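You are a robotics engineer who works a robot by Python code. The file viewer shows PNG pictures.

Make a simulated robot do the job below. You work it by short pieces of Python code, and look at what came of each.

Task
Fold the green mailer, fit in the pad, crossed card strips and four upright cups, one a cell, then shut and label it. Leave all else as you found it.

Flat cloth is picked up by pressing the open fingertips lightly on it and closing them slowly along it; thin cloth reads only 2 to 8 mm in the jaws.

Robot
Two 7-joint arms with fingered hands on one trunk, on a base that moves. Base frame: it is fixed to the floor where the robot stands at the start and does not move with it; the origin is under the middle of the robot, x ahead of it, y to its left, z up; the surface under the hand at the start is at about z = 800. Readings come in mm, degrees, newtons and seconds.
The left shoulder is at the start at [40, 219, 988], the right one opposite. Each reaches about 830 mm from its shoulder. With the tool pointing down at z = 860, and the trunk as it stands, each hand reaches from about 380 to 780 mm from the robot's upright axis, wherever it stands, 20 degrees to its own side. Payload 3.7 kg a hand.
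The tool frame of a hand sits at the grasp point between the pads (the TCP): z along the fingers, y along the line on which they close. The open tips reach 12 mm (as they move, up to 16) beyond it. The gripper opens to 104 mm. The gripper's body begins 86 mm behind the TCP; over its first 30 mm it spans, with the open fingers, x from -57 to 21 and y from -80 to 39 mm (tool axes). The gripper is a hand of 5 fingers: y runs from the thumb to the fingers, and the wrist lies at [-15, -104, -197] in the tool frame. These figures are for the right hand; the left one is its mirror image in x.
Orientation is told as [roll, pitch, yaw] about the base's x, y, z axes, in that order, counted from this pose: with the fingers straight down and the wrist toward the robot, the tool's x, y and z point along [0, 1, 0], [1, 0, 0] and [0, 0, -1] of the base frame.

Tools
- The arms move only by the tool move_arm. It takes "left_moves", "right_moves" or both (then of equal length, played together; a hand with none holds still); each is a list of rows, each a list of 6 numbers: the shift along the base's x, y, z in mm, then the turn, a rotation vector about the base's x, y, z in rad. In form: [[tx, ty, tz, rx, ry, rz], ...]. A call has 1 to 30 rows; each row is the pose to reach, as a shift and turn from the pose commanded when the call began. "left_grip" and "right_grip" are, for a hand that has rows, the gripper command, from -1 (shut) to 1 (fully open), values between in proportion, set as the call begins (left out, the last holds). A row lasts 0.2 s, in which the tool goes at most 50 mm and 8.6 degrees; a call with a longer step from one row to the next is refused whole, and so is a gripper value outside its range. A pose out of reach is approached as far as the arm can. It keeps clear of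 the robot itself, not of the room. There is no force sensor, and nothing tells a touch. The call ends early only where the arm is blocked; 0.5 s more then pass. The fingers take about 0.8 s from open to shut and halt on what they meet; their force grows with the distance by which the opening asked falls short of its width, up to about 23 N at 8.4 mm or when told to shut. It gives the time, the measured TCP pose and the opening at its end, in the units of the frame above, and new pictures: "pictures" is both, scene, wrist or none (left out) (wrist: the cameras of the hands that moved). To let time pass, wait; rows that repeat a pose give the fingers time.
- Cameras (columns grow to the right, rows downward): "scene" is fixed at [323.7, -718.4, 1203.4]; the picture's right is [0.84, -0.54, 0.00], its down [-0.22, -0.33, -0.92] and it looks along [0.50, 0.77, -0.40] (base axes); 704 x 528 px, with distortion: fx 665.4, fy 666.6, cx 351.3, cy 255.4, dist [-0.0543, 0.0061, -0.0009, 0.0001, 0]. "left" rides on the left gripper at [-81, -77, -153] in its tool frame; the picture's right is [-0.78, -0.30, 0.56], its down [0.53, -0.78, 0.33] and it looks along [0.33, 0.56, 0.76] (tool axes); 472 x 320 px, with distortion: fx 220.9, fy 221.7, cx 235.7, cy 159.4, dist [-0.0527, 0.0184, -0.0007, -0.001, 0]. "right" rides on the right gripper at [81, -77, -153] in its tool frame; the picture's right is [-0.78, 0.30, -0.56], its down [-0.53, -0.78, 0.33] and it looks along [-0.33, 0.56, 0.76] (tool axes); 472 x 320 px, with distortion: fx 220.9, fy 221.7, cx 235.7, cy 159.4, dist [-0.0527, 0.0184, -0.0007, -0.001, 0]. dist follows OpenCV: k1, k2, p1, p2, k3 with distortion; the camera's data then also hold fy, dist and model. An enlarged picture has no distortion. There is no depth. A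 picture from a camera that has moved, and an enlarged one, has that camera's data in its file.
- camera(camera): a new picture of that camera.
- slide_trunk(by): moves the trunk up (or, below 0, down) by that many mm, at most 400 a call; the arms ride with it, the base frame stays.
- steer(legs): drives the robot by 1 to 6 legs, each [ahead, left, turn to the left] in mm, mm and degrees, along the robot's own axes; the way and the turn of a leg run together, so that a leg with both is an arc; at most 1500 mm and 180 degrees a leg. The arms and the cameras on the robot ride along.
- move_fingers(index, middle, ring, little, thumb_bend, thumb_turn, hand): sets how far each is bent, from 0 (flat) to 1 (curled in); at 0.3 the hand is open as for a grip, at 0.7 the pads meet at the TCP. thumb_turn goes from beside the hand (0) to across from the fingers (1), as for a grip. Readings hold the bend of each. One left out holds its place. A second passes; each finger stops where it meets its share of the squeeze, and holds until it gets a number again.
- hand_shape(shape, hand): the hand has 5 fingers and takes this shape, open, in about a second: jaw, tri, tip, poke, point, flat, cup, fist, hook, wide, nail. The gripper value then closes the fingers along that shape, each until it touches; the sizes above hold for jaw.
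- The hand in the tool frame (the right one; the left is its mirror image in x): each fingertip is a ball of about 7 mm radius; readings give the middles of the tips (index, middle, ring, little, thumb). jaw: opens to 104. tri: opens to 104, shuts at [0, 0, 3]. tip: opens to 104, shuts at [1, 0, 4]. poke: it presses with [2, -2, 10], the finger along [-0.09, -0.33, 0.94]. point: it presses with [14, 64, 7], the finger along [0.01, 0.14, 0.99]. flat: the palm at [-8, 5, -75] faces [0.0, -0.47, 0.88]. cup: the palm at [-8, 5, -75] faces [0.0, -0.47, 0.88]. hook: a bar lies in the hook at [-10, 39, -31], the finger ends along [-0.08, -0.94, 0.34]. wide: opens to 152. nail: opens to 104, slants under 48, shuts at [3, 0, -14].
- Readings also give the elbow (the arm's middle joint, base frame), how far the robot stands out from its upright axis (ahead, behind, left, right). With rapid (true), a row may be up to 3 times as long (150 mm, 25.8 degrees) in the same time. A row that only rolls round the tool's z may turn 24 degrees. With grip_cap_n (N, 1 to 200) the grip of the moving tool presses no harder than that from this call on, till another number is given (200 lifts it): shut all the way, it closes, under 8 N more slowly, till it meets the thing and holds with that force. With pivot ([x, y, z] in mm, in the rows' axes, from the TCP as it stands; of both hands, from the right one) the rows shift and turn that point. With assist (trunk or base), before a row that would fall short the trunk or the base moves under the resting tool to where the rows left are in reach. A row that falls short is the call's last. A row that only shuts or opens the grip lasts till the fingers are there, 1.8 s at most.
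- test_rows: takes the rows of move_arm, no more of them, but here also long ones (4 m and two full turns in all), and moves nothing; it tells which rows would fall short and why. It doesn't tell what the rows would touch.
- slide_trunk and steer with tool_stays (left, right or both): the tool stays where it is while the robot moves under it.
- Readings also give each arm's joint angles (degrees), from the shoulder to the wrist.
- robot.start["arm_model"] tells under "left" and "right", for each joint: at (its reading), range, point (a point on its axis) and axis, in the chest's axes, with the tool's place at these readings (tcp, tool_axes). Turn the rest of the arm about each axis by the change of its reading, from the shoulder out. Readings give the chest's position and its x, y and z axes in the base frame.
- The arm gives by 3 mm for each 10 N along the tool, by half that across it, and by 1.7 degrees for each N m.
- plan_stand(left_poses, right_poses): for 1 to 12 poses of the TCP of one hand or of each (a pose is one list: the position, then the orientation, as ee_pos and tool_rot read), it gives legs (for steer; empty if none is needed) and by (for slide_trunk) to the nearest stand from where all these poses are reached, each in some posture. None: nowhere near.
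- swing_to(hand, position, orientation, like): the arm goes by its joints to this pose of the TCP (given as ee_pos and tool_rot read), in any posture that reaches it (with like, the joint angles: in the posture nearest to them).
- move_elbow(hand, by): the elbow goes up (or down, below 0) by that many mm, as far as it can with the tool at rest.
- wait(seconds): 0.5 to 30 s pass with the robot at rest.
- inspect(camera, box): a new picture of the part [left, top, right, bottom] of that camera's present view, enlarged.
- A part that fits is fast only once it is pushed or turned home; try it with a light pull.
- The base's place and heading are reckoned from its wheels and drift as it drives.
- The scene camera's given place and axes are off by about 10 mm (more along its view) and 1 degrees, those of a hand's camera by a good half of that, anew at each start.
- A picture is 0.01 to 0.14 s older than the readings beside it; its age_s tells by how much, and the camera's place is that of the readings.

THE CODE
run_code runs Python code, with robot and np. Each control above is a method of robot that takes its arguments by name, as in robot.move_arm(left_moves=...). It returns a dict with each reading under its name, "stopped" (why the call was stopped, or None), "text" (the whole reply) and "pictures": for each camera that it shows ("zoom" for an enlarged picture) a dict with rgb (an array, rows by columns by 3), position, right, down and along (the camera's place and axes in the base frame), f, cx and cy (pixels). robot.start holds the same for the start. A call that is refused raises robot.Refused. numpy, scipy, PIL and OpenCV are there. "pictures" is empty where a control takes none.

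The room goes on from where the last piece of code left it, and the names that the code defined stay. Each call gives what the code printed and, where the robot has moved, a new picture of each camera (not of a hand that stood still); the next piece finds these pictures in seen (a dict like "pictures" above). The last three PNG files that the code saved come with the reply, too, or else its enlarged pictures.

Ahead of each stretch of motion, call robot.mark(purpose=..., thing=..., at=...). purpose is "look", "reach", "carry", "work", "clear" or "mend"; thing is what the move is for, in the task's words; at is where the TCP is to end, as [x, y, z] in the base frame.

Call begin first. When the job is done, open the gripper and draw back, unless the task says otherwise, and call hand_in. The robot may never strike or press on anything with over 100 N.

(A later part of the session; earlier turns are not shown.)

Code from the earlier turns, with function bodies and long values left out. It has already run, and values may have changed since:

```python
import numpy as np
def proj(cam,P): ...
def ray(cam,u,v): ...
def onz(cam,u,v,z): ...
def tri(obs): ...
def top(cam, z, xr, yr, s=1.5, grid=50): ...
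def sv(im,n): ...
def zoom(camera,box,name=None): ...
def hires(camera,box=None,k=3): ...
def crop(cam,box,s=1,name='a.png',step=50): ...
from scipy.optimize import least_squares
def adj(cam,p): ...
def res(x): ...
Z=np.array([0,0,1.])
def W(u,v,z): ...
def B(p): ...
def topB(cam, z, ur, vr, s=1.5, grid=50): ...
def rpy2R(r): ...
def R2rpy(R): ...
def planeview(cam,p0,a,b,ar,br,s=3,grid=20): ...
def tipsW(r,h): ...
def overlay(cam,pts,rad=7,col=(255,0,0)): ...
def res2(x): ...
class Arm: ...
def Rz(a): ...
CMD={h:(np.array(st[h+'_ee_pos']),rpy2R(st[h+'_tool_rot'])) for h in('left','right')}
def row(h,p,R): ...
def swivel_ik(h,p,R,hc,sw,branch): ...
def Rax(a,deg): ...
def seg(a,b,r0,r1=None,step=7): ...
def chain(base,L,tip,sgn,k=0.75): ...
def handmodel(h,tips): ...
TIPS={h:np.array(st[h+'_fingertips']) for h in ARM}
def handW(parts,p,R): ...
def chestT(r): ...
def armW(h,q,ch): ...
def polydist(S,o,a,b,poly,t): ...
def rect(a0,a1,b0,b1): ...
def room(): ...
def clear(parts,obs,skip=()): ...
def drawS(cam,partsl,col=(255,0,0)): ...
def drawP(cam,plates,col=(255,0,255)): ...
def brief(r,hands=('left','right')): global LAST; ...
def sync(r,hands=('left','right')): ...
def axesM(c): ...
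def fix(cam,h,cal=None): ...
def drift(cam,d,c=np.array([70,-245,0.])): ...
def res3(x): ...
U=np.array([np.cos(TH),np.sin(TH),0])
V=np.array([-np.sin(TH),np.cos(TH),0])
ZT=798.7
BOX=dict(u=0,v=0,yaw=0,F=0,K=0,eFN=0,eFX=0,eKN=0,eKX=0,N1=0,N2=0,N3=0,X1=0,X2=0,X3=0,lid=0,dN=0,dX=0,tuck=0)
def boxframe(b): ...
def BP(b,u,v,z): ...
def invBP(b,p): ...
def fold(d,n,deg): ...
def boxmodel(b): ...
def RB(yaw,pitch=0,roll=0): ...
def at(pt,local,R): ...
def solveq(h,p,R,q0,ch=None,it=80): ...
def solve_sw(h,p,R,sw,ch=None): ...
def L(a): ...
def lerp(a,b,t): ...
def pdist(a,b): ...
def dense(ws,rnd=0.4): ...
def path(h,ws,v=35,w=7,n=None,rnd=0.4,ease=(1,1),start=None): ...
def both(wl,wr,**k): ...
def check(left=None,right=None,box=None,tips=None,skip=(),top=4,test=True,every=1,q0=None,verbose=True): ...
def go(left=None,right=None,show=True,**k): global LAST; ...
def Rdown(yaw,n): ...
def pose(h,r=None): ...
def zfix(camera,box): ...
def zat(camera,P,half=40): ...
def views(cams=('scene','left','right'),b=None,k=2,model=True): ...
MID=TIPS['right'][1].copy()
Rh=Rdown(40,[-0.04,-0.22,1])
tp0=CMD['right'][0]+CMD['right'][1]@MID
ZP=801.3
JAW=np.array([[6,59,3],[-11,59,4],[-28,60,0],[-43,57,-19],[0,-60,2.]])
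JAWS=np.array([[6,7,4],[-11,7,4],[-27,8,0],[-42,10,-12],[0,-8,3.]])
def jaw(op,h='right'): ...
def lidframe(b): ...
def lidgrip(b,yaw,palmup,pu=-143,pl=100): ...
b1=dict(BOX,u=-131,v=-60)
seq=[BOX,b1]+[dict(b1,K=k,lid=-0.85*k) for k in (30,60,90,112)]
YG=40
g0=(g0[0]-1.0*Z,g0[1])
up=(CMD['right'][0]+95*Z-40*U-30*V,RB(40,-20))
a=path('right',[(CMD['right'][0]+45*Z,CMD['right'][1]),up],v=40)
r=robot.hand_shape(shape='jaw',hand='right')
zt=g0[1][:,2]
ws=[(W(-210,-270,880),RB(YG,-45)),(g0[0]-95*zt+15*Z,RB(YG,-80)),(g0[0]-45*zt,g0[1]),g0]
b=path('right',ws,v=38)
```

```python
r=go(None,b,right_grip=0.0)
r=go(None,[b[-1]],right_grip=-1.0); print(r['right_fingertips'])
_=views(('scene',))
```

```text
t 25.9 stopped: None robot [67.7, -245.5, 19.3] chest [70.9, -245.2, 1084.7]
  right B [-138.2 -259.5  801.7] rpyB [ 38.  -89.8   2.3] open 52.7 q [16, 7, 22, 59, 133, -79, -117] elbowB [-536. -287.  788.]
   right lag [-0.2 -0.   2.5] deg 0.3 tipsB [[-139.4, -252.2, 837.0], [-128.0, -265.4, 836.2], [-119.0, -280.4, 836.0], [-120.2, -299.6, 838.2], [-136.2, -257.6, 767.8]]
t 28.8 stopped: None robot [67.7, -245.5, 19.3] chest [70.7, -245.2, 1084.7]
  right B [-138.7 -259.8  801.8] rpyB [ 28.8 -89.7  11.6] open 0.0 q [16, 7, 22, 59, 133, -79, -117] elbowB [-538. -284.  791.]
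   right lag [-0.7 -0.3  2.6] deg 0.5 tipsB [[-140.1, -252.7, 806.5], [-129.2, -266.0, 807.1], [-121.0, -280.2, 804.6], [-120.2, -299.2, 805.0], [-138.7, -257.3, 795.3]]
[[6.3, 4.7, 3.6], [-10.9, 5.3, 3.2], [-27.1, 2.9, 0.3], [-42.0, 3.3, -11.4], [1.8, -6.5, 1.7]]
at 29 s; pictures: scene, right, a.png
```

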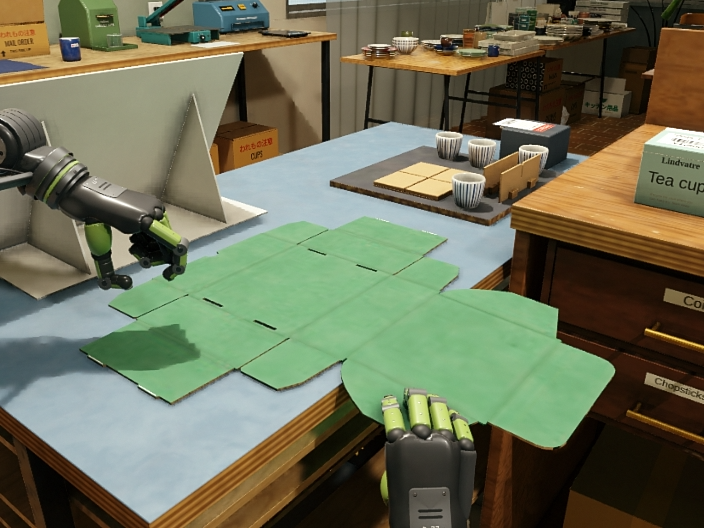

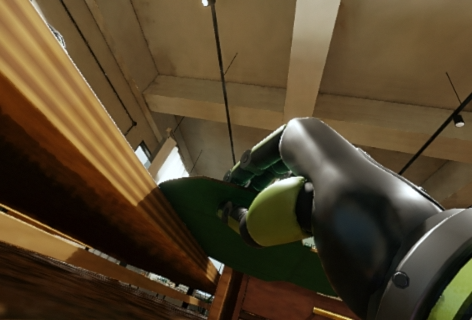

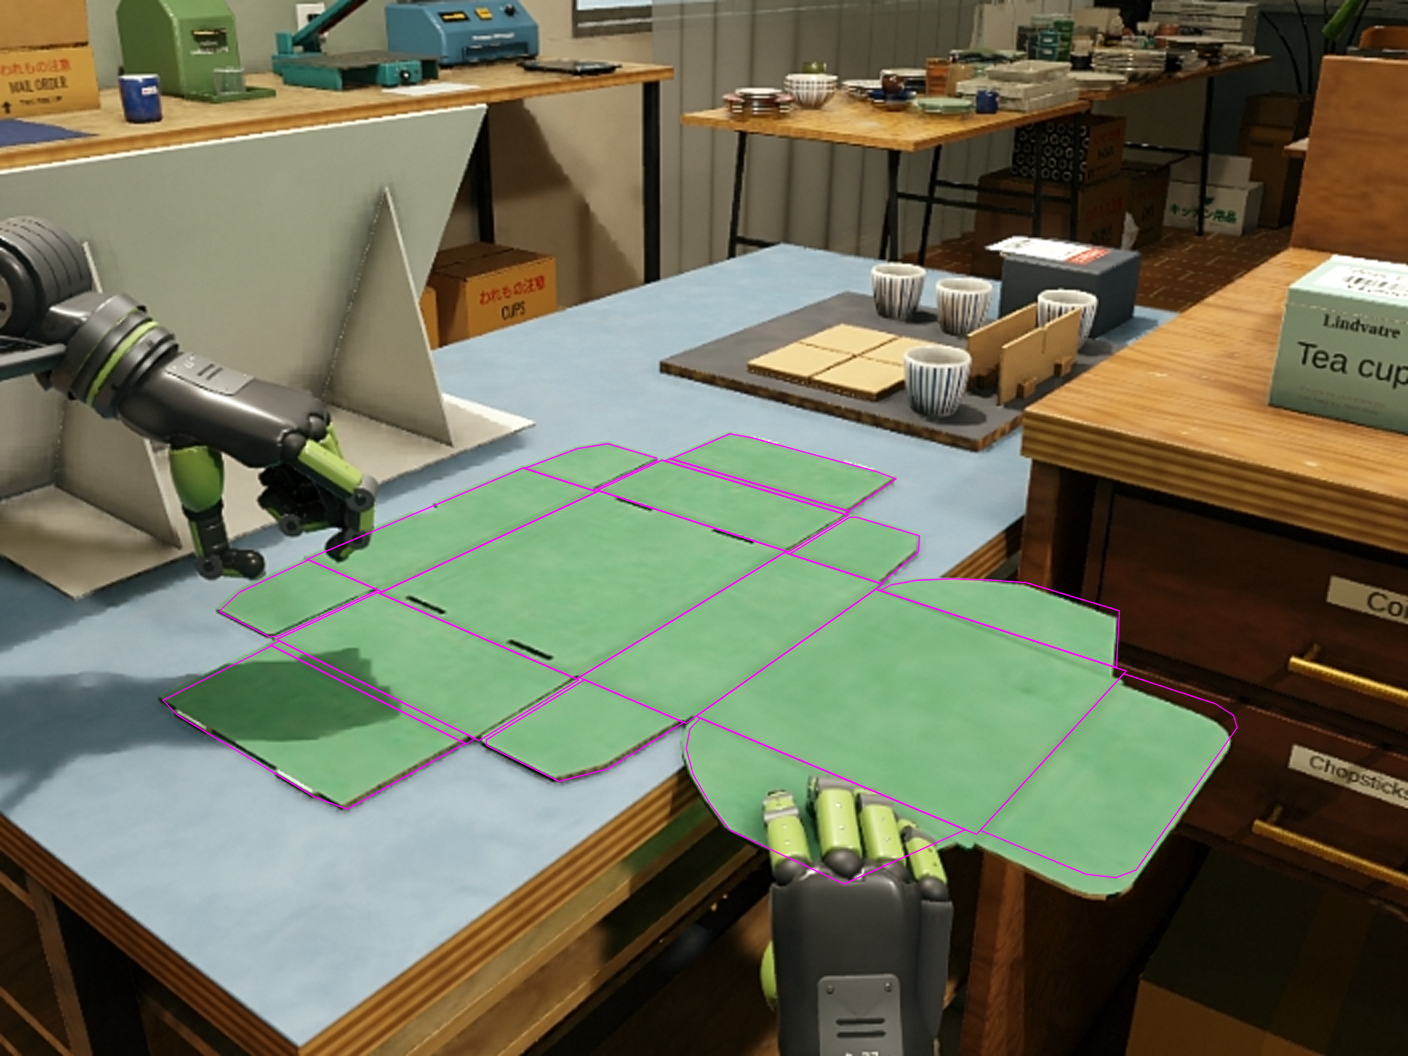

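```python
NAILL=TIPS['left'].copy()
b1=dict(BOX,u=-131,v=-60)
g1=(CMD['right'][0]-131*U-60*V+1.0*Z,CMD['right'][1])
RHL=RB(-55,0); PAD=(NAILL[0]+NAILL[4])/2
a,b=both([at(BP(b1,0,5,45),PAD,RHL)],[g1],v=24)
_=check(a,b,None)
robot.mark(purpose='carry',thing='green mailer',at=L(g1[0]))
r=go(a,b); print(r['right_fingertips'])
BOX.update(u=-131,v=-60); _=views(('scene','left'))
```

```text
8 rows; closest: [(37.3, 'l:index_tip', 'table', 7), (38.1, 'l:thumb_tip', 'table', 7), (38.8, 'l:index', 'table', 7), (40.5, 'l:thumb', 'table', 7)]
  arm: [(41.5, 'l:fore', 'stand', 0), (58.7, 'l:wrist', 'stand', 0), (71.7, 'l:upper', 'stand', 7)]
   left q [65, 16, -63, 81, 61, -67, 1] elbow [-351.  268.  962.]
   right q [-4, 9, 31, 77, 140, -84, -110] elbow [-646. -301.  774.]
   ['every row is in reach']
t 31.6 stopped: None robot [67.7, -245.5, 19.3] chest [69.7, -246.0, 1085.3]
  left B [-131.9  -53.9  829. ] rpyB [  0.    0.1 -54.8] open 40.4 q [65, 16, -62, 82, 61, -68, 2] elbowB [-350.  270.  960.]
  right B [-268.4 -318.3  800.2] rpyB [139.3 -89.7 -99.2] open 0.0 q [-5, 10, 30, 78, 141, -83, -110] elbowB [-650. -301.  774.]
   left lag [-1.7  0.  -0.2] deg 0.2 tipsB [[-116.7, -77.0, 842.8], [-127.2, -45.2, 875.7], [-115.6, -33.9, 884.0], [-107.9, -25.2, 891.3], [-148.7, -33.0, 844.1]]
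   right lag [0.6 1.2 0. ] deg 0.3 tipsB [[-267.7, -312.8, 805.8], [-258.9, -325.1, 804.4], [-250.7, -338.8, 803.0], [-250.1, -357.8, 803.3], [-267.2, -317.5, 791.7]]
[[3.7, 5.6, 4.1], [-11.3, 4.2, 2.9], [-27.1, 2.9, 0.3], [-42.0, 3.3, -11.4], [-0.2, -8.5, 1.4]]
at 32 s; pictures: scene, right, left, a.png, b.png
```

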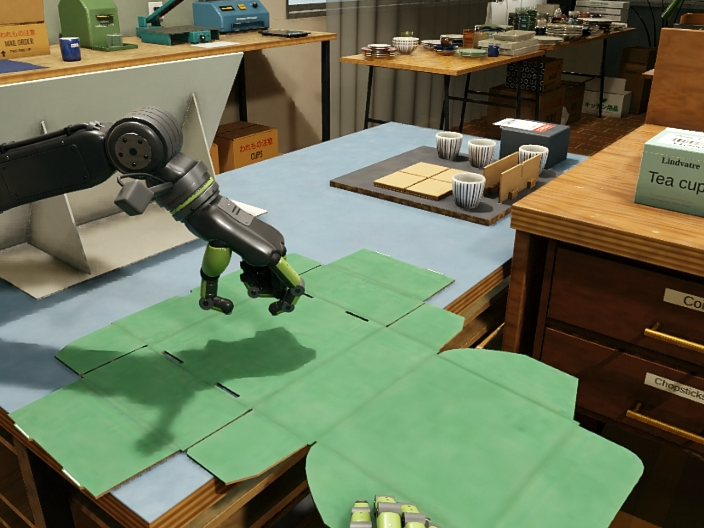

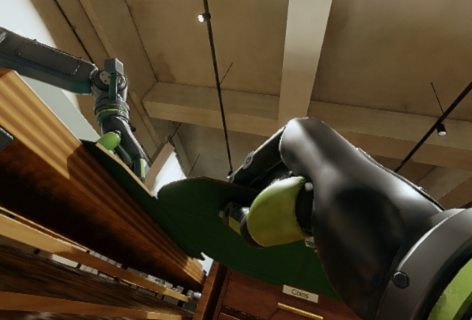

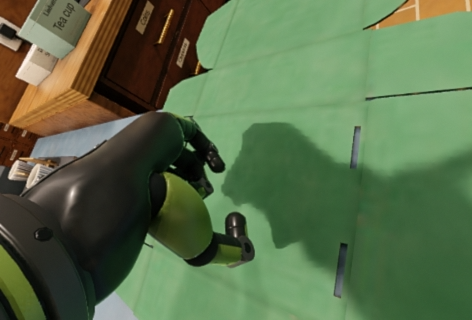

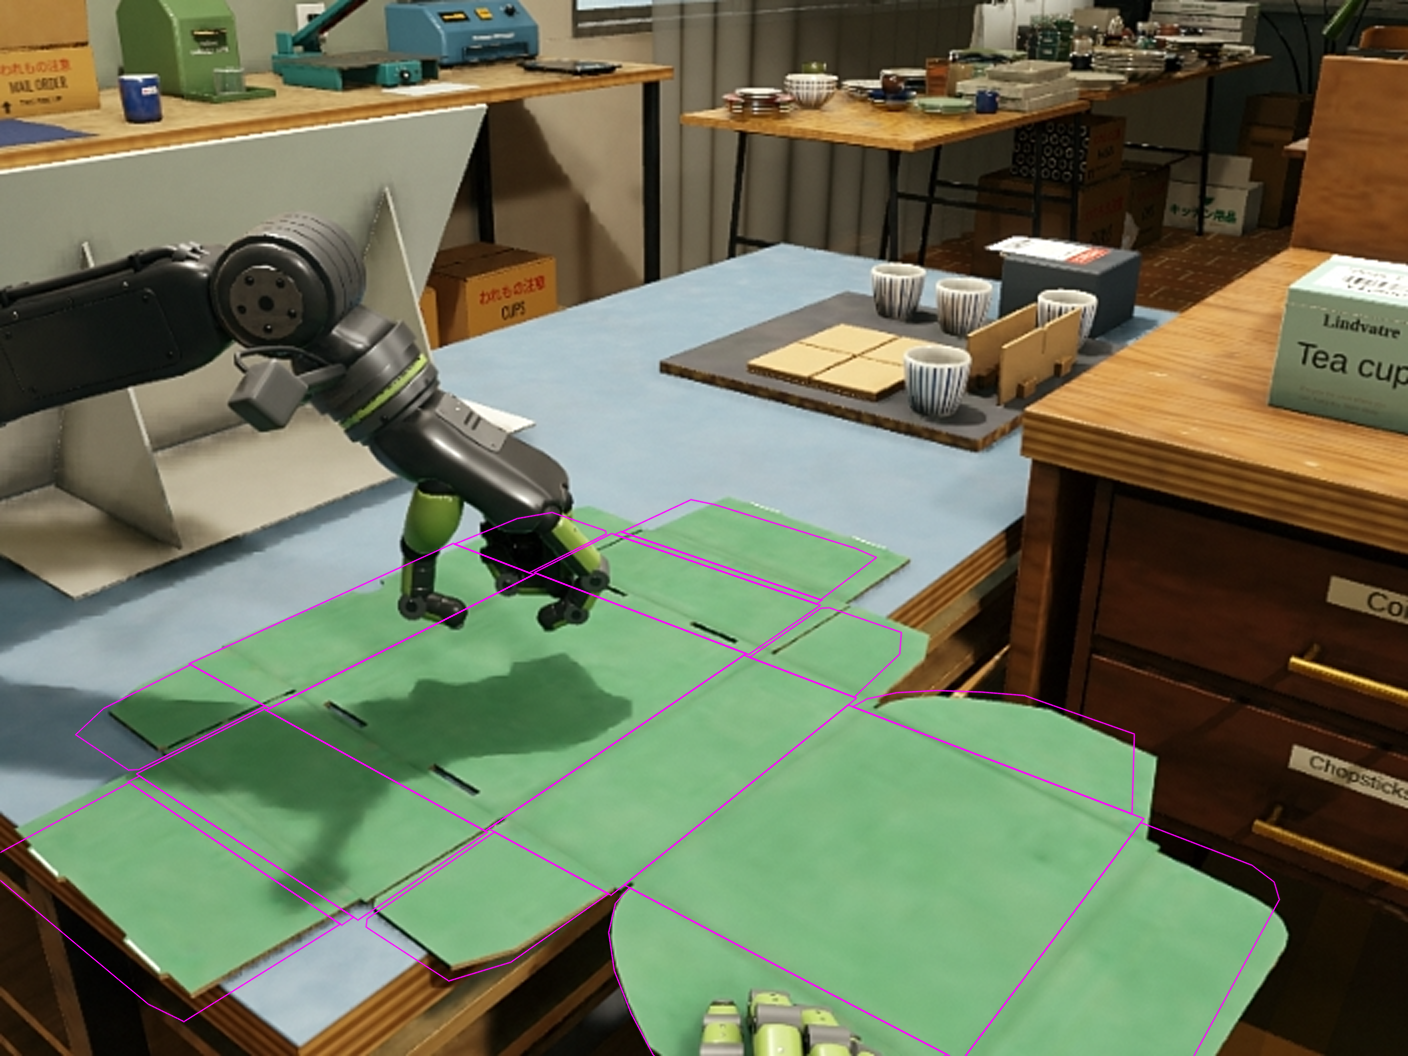

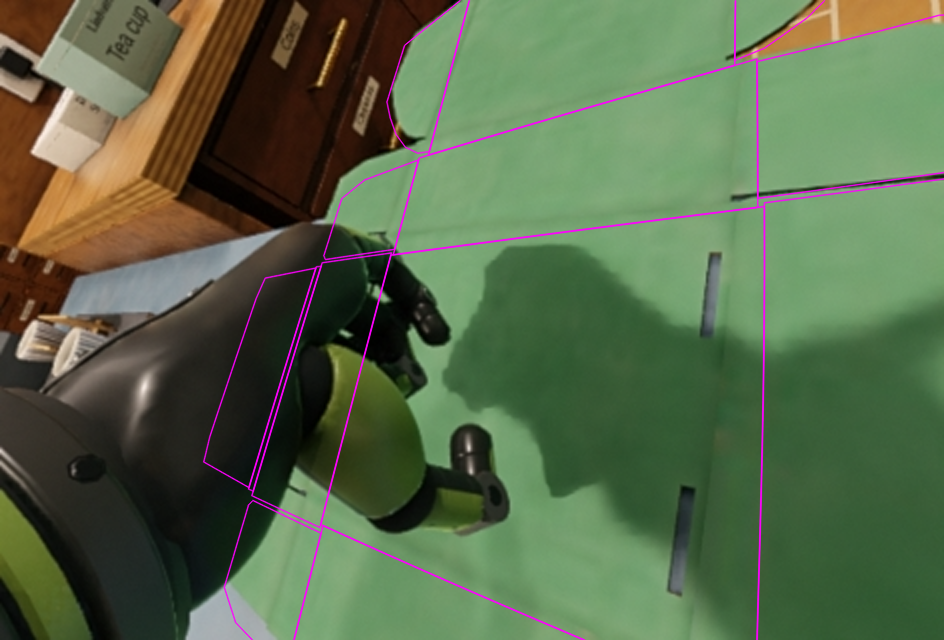

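```python
def mp(b,panel,x,y,off=0):
    o,a,c,_,_=boxmodel(b)[panel]; p=o+x*a+y*c
    return p+off*np.cross(a,c)*NS.get(panel,1)
_m=boxmodel(dict(BOX,**{k:0 for k in BOX if k not in('u','v','yaw')})); NS={k:np.sign(np.cross(v[1],v[2])[2]) for k,v in _m.items()}   # +off = the face that lay up
def fit(keys,obs,b=None,apply=True):
    b=dict(b or BOX)
    def f(x):
        bb=dict(b,**dict(zip(keys,x))); r=[]
        for cam,k,uv,m in obs:
            P=mp(bb,*m); d=(P-cam['position'])@cam['along']
            r+=list((proj(cam,P)-(np.array(uv)-(k-1)/2)/k)*d/cam['f'])
        return np.array(r)
    o=least_squares(f,[b.get(k,ZT+1.5) for k in keys]); print({k:round(float(v),1) for k,v in zip(keys,o.x)},'res mm',np.linalg.norm(o.fun.reshape(-1,2),axis=1).round(1))
    b.update({k:float(v) for k,v in zip(keys,o.x)})
    if apply: BOX.update(b)
    return b
VW=_
sNL,sNR,sFL,sFR=[('base',u,v,1.5) for u in(-101.8,101.8) for v in(46,-46)]
_=fit(['u','v','yaw'],[(VW['scene'],2,(347,714),sNL),(VW['scene'],2,(456,780),sNR),(VW['scene'],2,(714,632),sFR),(VW['scene'],2,(909,560),('X3',75.8,-80.6,1.5)),(VW['left'],2,(711,294),sNR),(VW['left'],2,(682,540),sNL)])
_=fit(['u','v','yaw'],[(VW['left'],2,(711,294),sNR),(VW['left'],2,(682,540),sNL)],apply=False)
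_=fit(['lid'],[(VW['scene'],2,(1157,757),('dX',69.5,138.5,1.5))],apply=False)
print(invBP(BOX,pose('right')[0]))
```

```text
{'u': -116.3, 'v': -67.0, 'yaw': -2.9} res mm [0.9 0.6 0.5 1.5 0.6 0.6]
{'u': -116.2, 'v': -67.9, 'yaw': -3.1} res mm [0.1 0.1]
{'lid': -4.2} res mm [0.2]
[-139.14554577 -258.72189604    1.5       ]
at 32 s; pictures: none, as the robot has not moved
```

```python
def panelT(b,name):
    o,a,c,_,_=boxmodel(b)[name]; return o,np.array([a,c,np.cross(a,c)]).T
def rel(T,P): return T[1].T@(P[0]-T[0]),T[1].T@P[1]
def app(T,P): return T[0]+T[1]@P[0],T[1]@P[1]
GL=rel(panelT(dict(BOX,lid=-2),'lid'),CMD['right']); print(GL[0])
a=path('left',[at(BP(BOX,0,0,806.5-ZT),PAD,RHL)],v=15)
robot.mark(purpose='reach',thing='base of the green mailer',at=L(a[-1][0]))
r=go(a); print(r['left_fingertips'])
def kstate(k): return dict(BOX,K=k,lid=-2-0.76*k)
ks=[6,14,23,32,41,48,52]; bs=[kstate(k) for k in ks]
b=[app(panelT(x,'lid'),GL) for x in bs]
_=check(None,b,bs,skip=[('index_tip','dN'),('middle_tip','dN'),('ring_tip','dN'),('little_tip','dN'),('thumb_tip','dN'),('index','dN'),('middle','dN'),('ring','dN'),('little','dN'),('thumb','dN'),'base'],top=8)
robot.mark(purpose='work',thing='back wall of the green mailer',at=L(b[-1][0]))
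r=go(None,b); print(r['right_fingertips']); brief(r,['left'])
BOX.update(bs[-1]); VW=views()
```

```text
[-139.67365649   95.42724319   -3.33239276]
t 32.9 stopped: None robot [67.7, -245.5, 19.3] chest [69.2, -246.3, 1084.7]
  left B [-117.5  -66.9  795.6] rpyB [  0.1  -0.1 -54.8] open 39.8 q [63, 12, -63, 75, 60, -63, -2] elbowB [-354.  250.  948.]
   left lag [-2.  -0.9  3.6] deg 0.2 tipsB [[-104.4, -89.2, 811.1], [-112.9, -58.0, 842.3], [-101.3, -46.8, 850.6], [-93.7, -38.1, 857.9], [-134.6, -45.0, 810.1]]
[[-2.1, 25.8, -15.5], [8.9, -4.5, -46.7], [24.9, -7.0, -55.0], [36.2, -9.7, -62.3], [-1.4, -27.7, -14.6]]
7 rows; closest: [(0.4, 'l:thumb_tip', 'table', 0), (1.8, 'l:index_tip', 'table', 0), (2.3, 'l:thumb', 'table', 0), (2.8, 'l:index', 'table', 0), (17.3, 'r:little_tip', 'lid', 0), (17.5, 'l:middle', 'table', 0), (18.4, 'r:ring_tip', 'lid', 0), (20.2, 'l:ring', 'table', 0)]
  arm: [(213.0, 'l:cam', 'r:index_tip', 6), (215.3, 'l:cam', 'r:index', 6), (239.1, 'l:palm', 'r:index_tip', 3)]
   right q [-10, 13, 28, 103, 132, -68, -101] elbow [-673. -320.  780.]
   ['every row is in reach']
t 34.7 stopped: None robot [67.7, -245.5, 19.3] chest [70.6, -247.1, 1084.7]
  right B [-270.6 -289.9  882.9] rpyB [-46.5 -76.8  86.1] open 0.0 q [-10, 13, 29, 104, 132, -67, -100] elbowB [-679. -320.  780.]
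   right lag [-3.2 -2.7  0.4] deg 0.9 tipsB [[-272.2, -281.8, 884.4], [-261.1, -295.7, 888.4], [-252.8, -310.3, 890.6], [-252.9, -327.9, 897.1], [-268.8, -291.1, 873.2]]
[[6.9, 3.3, 3.6], [-11.3, 4.2, 2.9], [-27.9, 3.1, -0.1], [-42.2, 5.5, -12.1], [-0.4, -9.7, 2.2]]
t 34.7 stopped: None robot [67.7, -245.5, 19.3] chest [70.6, -247.1, 1084.7]
  left B [-115.4  -67.   795.5] rpyB [  0.3  -0.3 -54.6] open 38.8 q [63, 12, -63, 75, 60, -63, -2] elbowB [-354.  250.  948.]
at 35 s; pictures: scene, right, left, a.png, b.png, c.png
```

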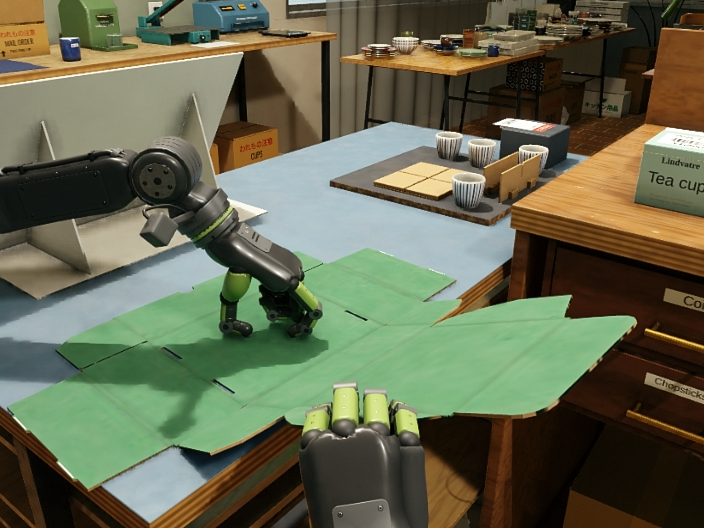

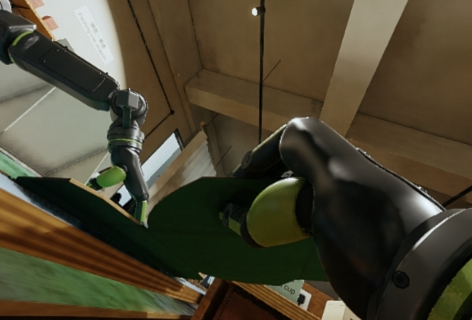

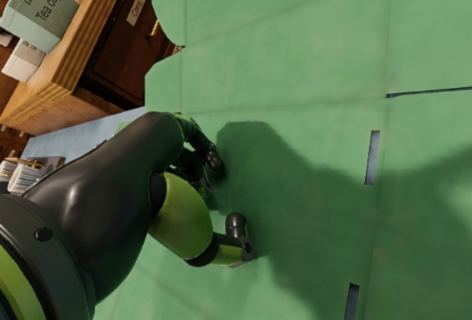

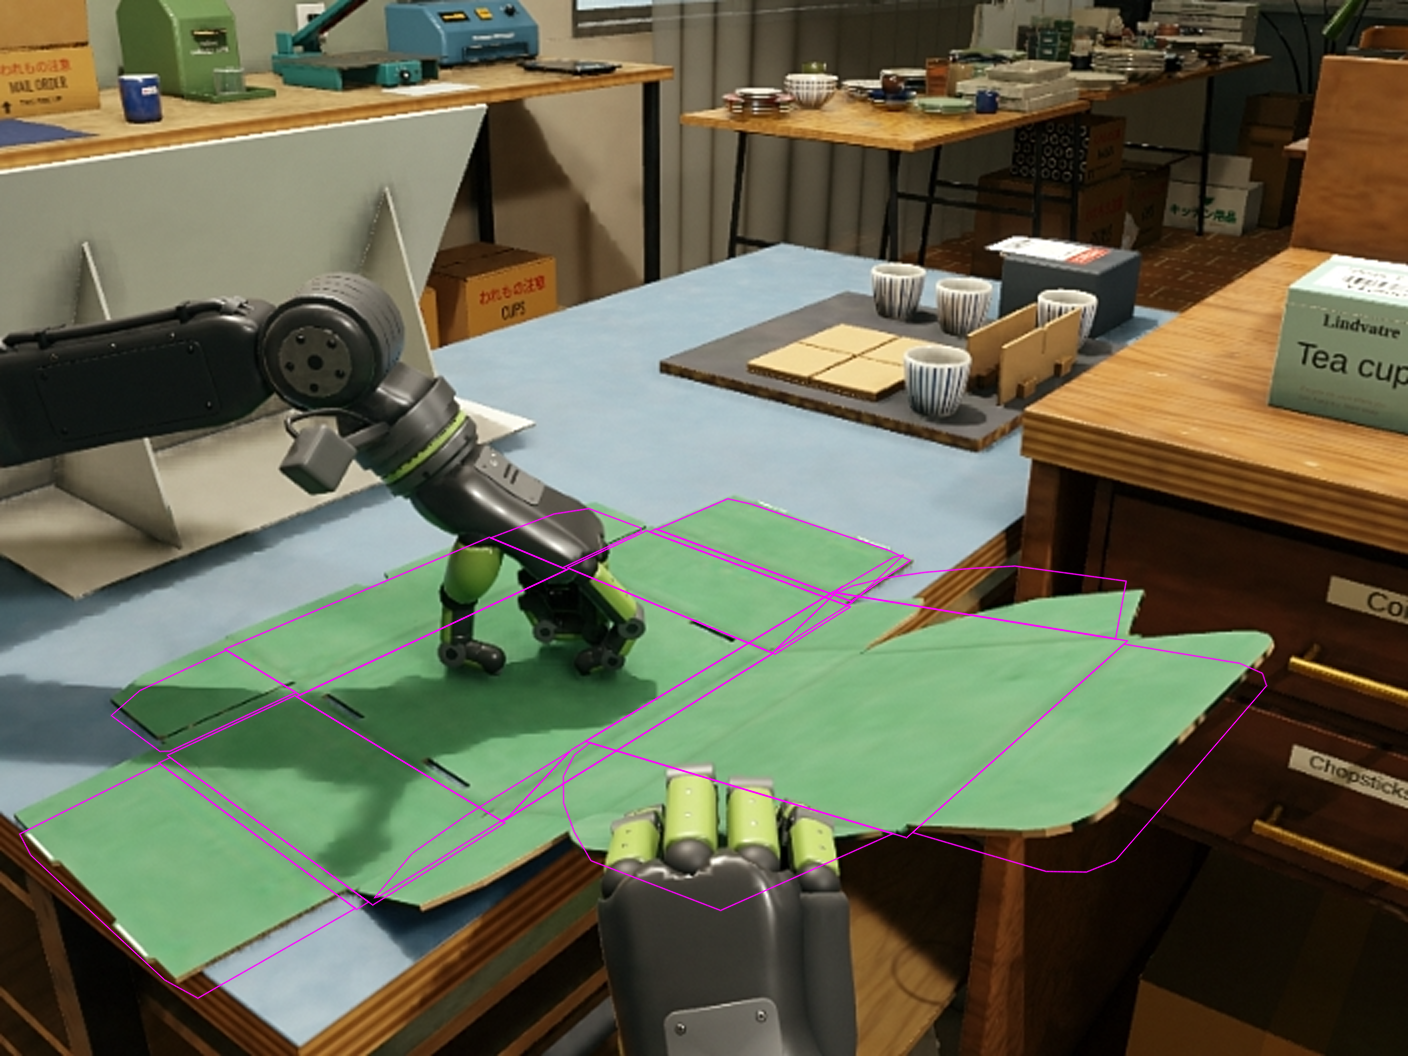

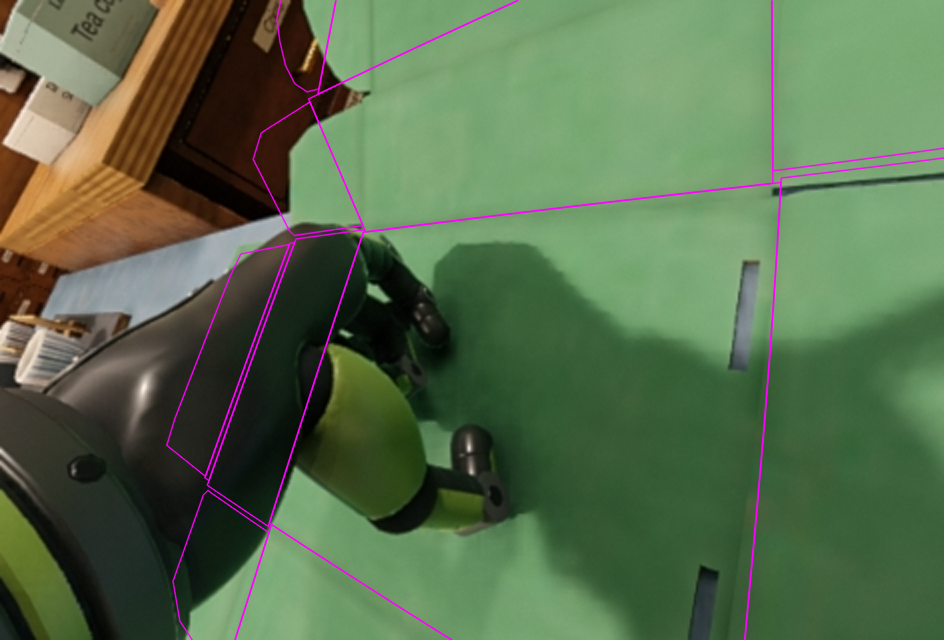

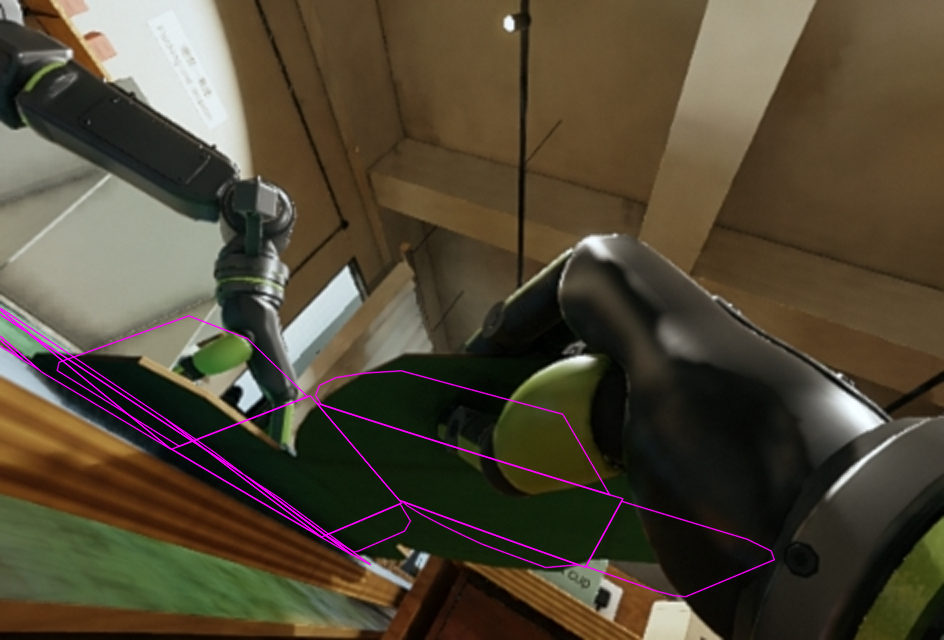

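```python
S,Lc=VW['scene'],VW['left']
_=fit(['u','v','yaw','K','lid'],[(S,2,(346,706),sNL),(S,2,(447,772),sNR),(S,2,(712,630),sFR),(Lc,2,(744,315),sNR),(S,2,(1144,591),('dX',69.5,138.5,1.5)),(S,2,(1143,635),('lid',96,170,1.5)),(S,2,(908,829),('lid',-96,170,1.5)),(S,2,(420,905),('eKN',81.7,60.3,1.5)),(S,2,(862,652),('lid',96,1,1.5)),(Lc,2,(368,92),('lid',96,1,1.5))])
print(rel(panelT(BOX,'lid'),pose('right')))
VW=views(('scene','right'))
z=zfix('scene',[180,330,460,528]); sv(z['rgb'],'c.png')
```

```text
{'u': -113.4, 'v': -62.7, 'yaw': -4.8, 'K': 24.5, 'lid': -0.9} res mm [1.1 1.3 1.6 0.8 1.6 0.4 1.2 1.6 1.4 2.4]
(array([-137.71698286,   95.37425356,  -13.29591655]), array([[-0.69873647, -0.00338136,  0.71537117],
       [-0.70412448,  0.17993331, -0.6869008 ],
       [-0.12639645, -0.983673  , -0.12810687]]))
at 35 s; pictures: a.png, b.png, c.png
```

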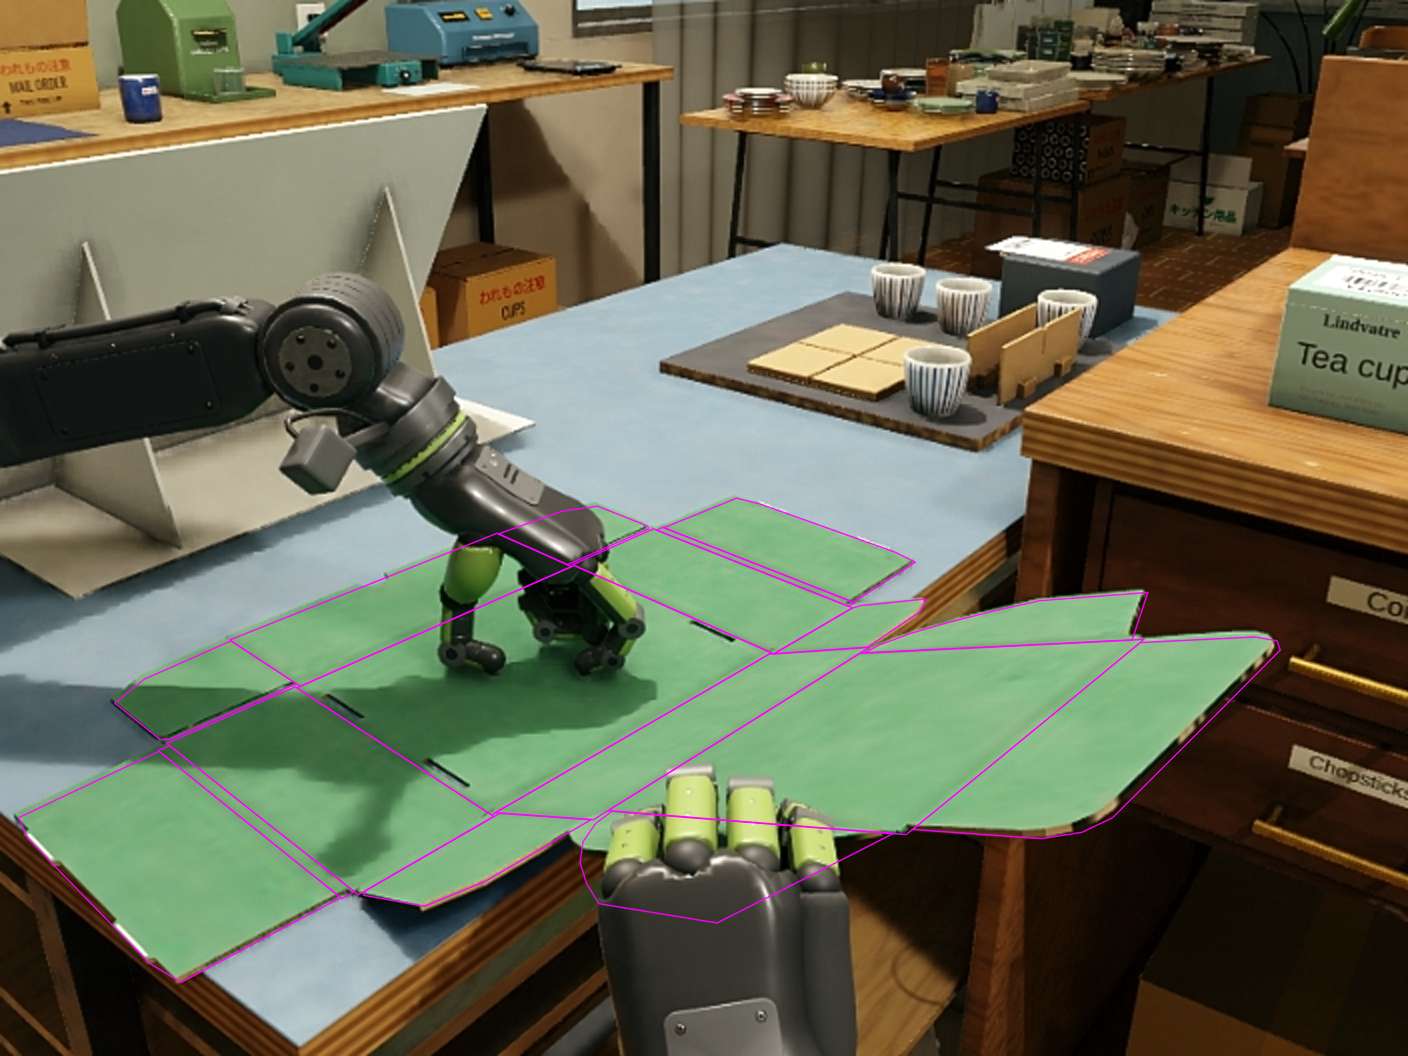

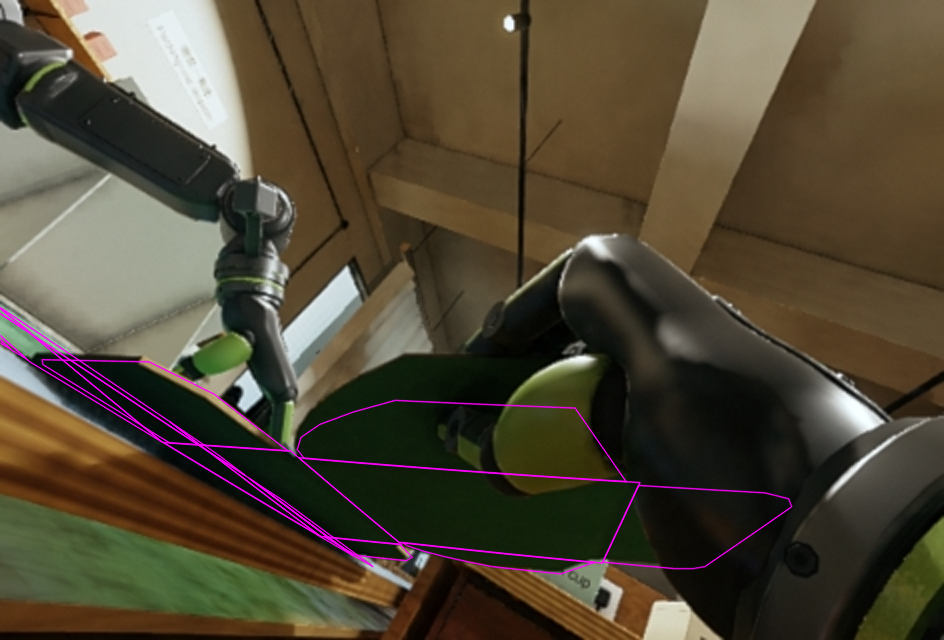

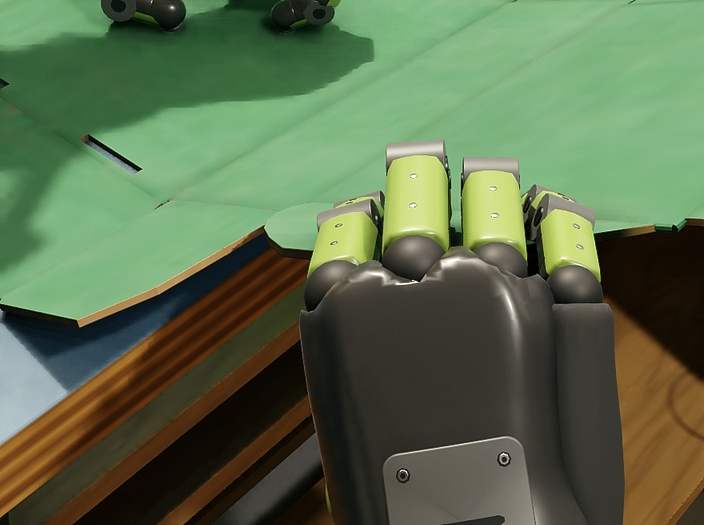

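```python
pl_,Rl_=rel(panelT(BOX,'lid'),pose('right'))
yg=np.degrees(np.arctan2(-Rl_[1,2],Rl_[0,2])); print(yg)
c_,s_=np.cos(np.radians(yg)),np.sin(np.radians(yg)); z_=np.array([c_,-s_,0]); y_=np.array([0,0,-1.])
GL=(np.array([-138.3,95.4,-3.0]),np.array([np.cross(y_,z_),y_,z_]).T)
BOX['dN']=0; BOX['lid']=0
first=app(panelT(dict(BOX,K=34),'lid'),GL); print(pdist(CMD['right'],first))
pre=path('right',[first],n=3,ease=(0,0))
ks=[41.5,49,56.5,64,71.5,79,86.5,94,101,107,110]
b=pre+[app(panelT(dict(BOX,K=k),'lid'),GL) for k in ks]; bs=[dict(BOX,K=k) for k in [28,31,34]+ks]
SK=[(f+t,'dN') for f in('index','middle','ring','little','thumb') for t in('','_tip')]+['base','table']
_=check(None,b,bs,skip=SK,top=8)
print([tuple(np.round(pdist(x,y),1)) for x,y in zip([CMD['right']]+b,b)])
```

```text
43.83688183713629
(np.float64(19.43858922060666), np.float64(21.546011187522918))
14 rows; closest: [(-7.9, 'l:cam', 'r:middle', 13), (-3.5, 'l:cam', 'r:ring', 13), (11.1, 'l:cam', 'dN', 13), (12.3, 'l:palm', 'K', 13), (12.3, 'l:palm', 'lid', 13), (13.2, 'r:little_tip', 'lid', 0), (13.3, 'l:index', 'K', 13), (13.3, 'l:index', 'lid', 13)]
  arm: [(-7.9, 'l:cam', 'r:middle', 13), (-3.5, 'l:cam', 'r:ring', 13), (11.1, 'l:cam', 'dN', 13)]
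   right q [66, 24, -54, 132, 47, -103, -26] elbow [-364. -355.  975.]
   ['every row is in reach']
[(np.float64(6.5), np.float64(7.2)), (np.float64(6.5), np.float64(7.2)), (np.float64(6.5), np.float64(7.2)), (np.float64(22.7), np.float64(7.5)), (np.float64(22.7), np.float64(7.5)), (np.float64(22.7), np.float64(7.5)), (np.float64(22.7), np.float64(7.5)), (np.float64(22.7), np.float64(7.5)), (np.float64(22.7), np.float64(7.5)), (np.float64(22.7), np.float64(7.5)), (np.float64(22.7), np.float64(7.5)), (np.float64(21.2), np.float64(7.0)), (np.float64(18.2), np.float64(6.0)), (np.float64(9.1), np.float64(3.0))]
at 35 s; pictures: scene
```

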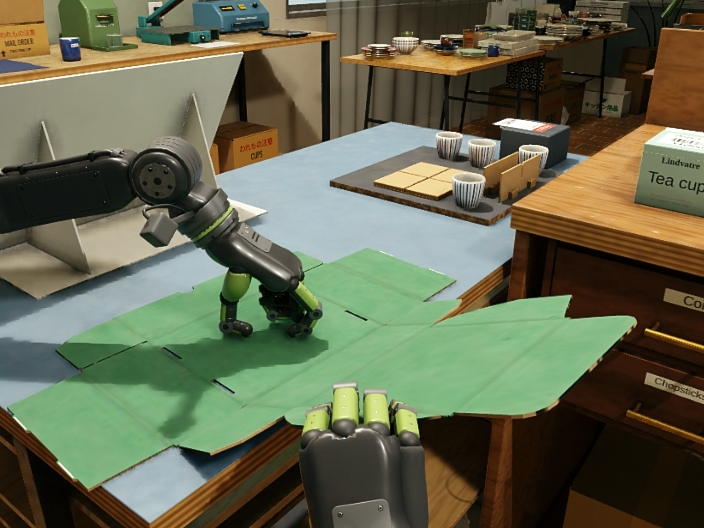

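```python
RHL=RB(-76,0); hold=at(BP(BOX,8,42,806.7-ZT),PAD,RHL)
a=path('left',[(CMD['left'][0]+9*Z,CMD['left'][1]),(hold[0]+9*Z,hold[1]),hold],v=20,ease=(0,1))
sa=CMD['left']; CMD['left']=hold
wl,_=check(None,b+[app(panelT(dict(BOX,K=120),'lid'),GL)],bs+[dict(BOX,K=120)],skip=SK,top=5,test=False)
wl,_=check(None,b,bs,skip=SK,top=5,test=False)
CMD['left']=sa
if wl[0][0]>10:
    robot.mark(purpose='reach',thing='base of the green mailer',at=L(hold[0]))
    relax=(pose('right')[0],CMD['right'][1])
    r=go(a,[relax])
    robot.mark(purpose='work',thing='back wall of the green mailer',at=L(b[-1][0]))
    r=go(None,b); print(r['right_fingertips']); brief(r,['left'])
    BOX.update(K=110); VW=views()
```

```text
15 rows; closest: [(4.4, 'l:thumb', 'F', 0), (4.5, 'l:fore', 'tuck', 14), (4.8, 'l:fore', 'lid', 14), (11.5, 'l:thumb_tip', 'F', 0), (13.2, 'r:little_tip', 'lid', 0)]
  arm: [(4.5, 'l:fore', 'tuck', 14), (4.8, 'l:fore', 'lid', 14), (17.3, 'l:fore', 'dN', 14)]
   right q [70, 15, -62, 125, 45, -109, -26] elbow [-344. -309.  989.]
14 rows; closest: [(4.4, 'l:thumb', 'F', 0), (11.5, 'l:thumb_tip', 'F', 0), (13.2, 'r:little_tip', 'lid', 0), (14.7, 'r:ring_tip', 'lid', 0), (16.3, 'r:little', 'lid', 0)]
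  arm: [(47.8, 'l:fore', 'lid', 13), (48.1, 'l:fore', 'tuck', 13), (54.0, 'l:fore', 'r:little', 13)]
   right q [66, 24, -54, 132, 47, -103, -26] elbow [-364. -355.  975.]
at 35 s; pictures: none, as the robot has not moved
```

```python
robot.mark(purpose='reach',thing='base of the green mailer',at=L(hold[0]))
relax=(pose('right')[0],CMD['right'][1])
r=go(a,[relax])
robot.mark(purpose='work',thing='back wall of the green mailer',at=L(b[-1][0]))
r=go(None,b); print(r['right_fingertips']); brief(r,['left'])
BOX.update(K=110); VW=views()
```

```text
t 36.3 stopped: None robot [67.8, -245.5, 19.3] chest [70.2, -246.4, 1085.8]
  left B [-101.3  -26.1  798.9] rpyB [ -0.   -0.7 -75.8] open 41.0 q [65, 13, -59, 62, 79, -68, -39] elbowB [-347.  260.  959.]
  right B [-270.5 -288.9  881.1] rpyB [-46.3 -77.3  86.3] open 0.0 q [-10, 13, 29, 104, 133, -68, -100] elbowB [-679. -320.  780.]
   left lag [-0.6 -5.3  6.6] deg 0.7 tipsB [[-95.9, -52.0, 813.0], [-93.9, -19.0, 845.5], [-79.1, -12.6, 853.8], [-68.8, -7.1, 861.1], [-108.6, 0.1, 813.6]]
   right lag [ 0.   1.  -1.8] deg 0.3 tipsB [[-271.1, -280.7, 884.1], [-261.0, -294.6, 886.6], [-252.6, -309.2, 888.6], [-252.6, -326.8, 895.0], [-268.7, -289.9, 871.4]]
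t 39.6 stopped: None robot [67.8, -245.5, 19.3] chest [71.5, -244.2, 1084.3]
  right B [-255.4  -76.4  964.2] rpyB [-46.7  20.1  84.9] open 0.0 q [67, 24, -54, 133, 48, -104, -25] elbowB [-364. -356.  979.]
   right lag [-2.2 -1.3  1.9] deg 0.5 tipsB [[-256.3, -75.0, 956.9], [-245.2, -71.9, 967.4], [-235.5, -68.3, 982.3], [-233.3, -60.7, 1000.7], [-253.4, -85.3, 965.9]]
[[5.4, 3.7, 3.6], [-10.2, 4.0, 3.7], [-27.9, 3.1, -0.1], [-43.4, 4.0, -12.7], [-0.9, -8.7, 2.9]]
t 39.6 stopped: None robot [67.8, -245.5, 19.3] chest [71.5, -244.2, 1084.3]
  left B [-102.   -22.7  796.3] rpyB [ -0.1  -0.4 -75.7] open 41.6 q [65, 14, -59, 63, 79, -68, -39] elbowB [-351.  262.  962.]
at 40 s; pictures: scene, right, left, a.png, b.png, c.png
```

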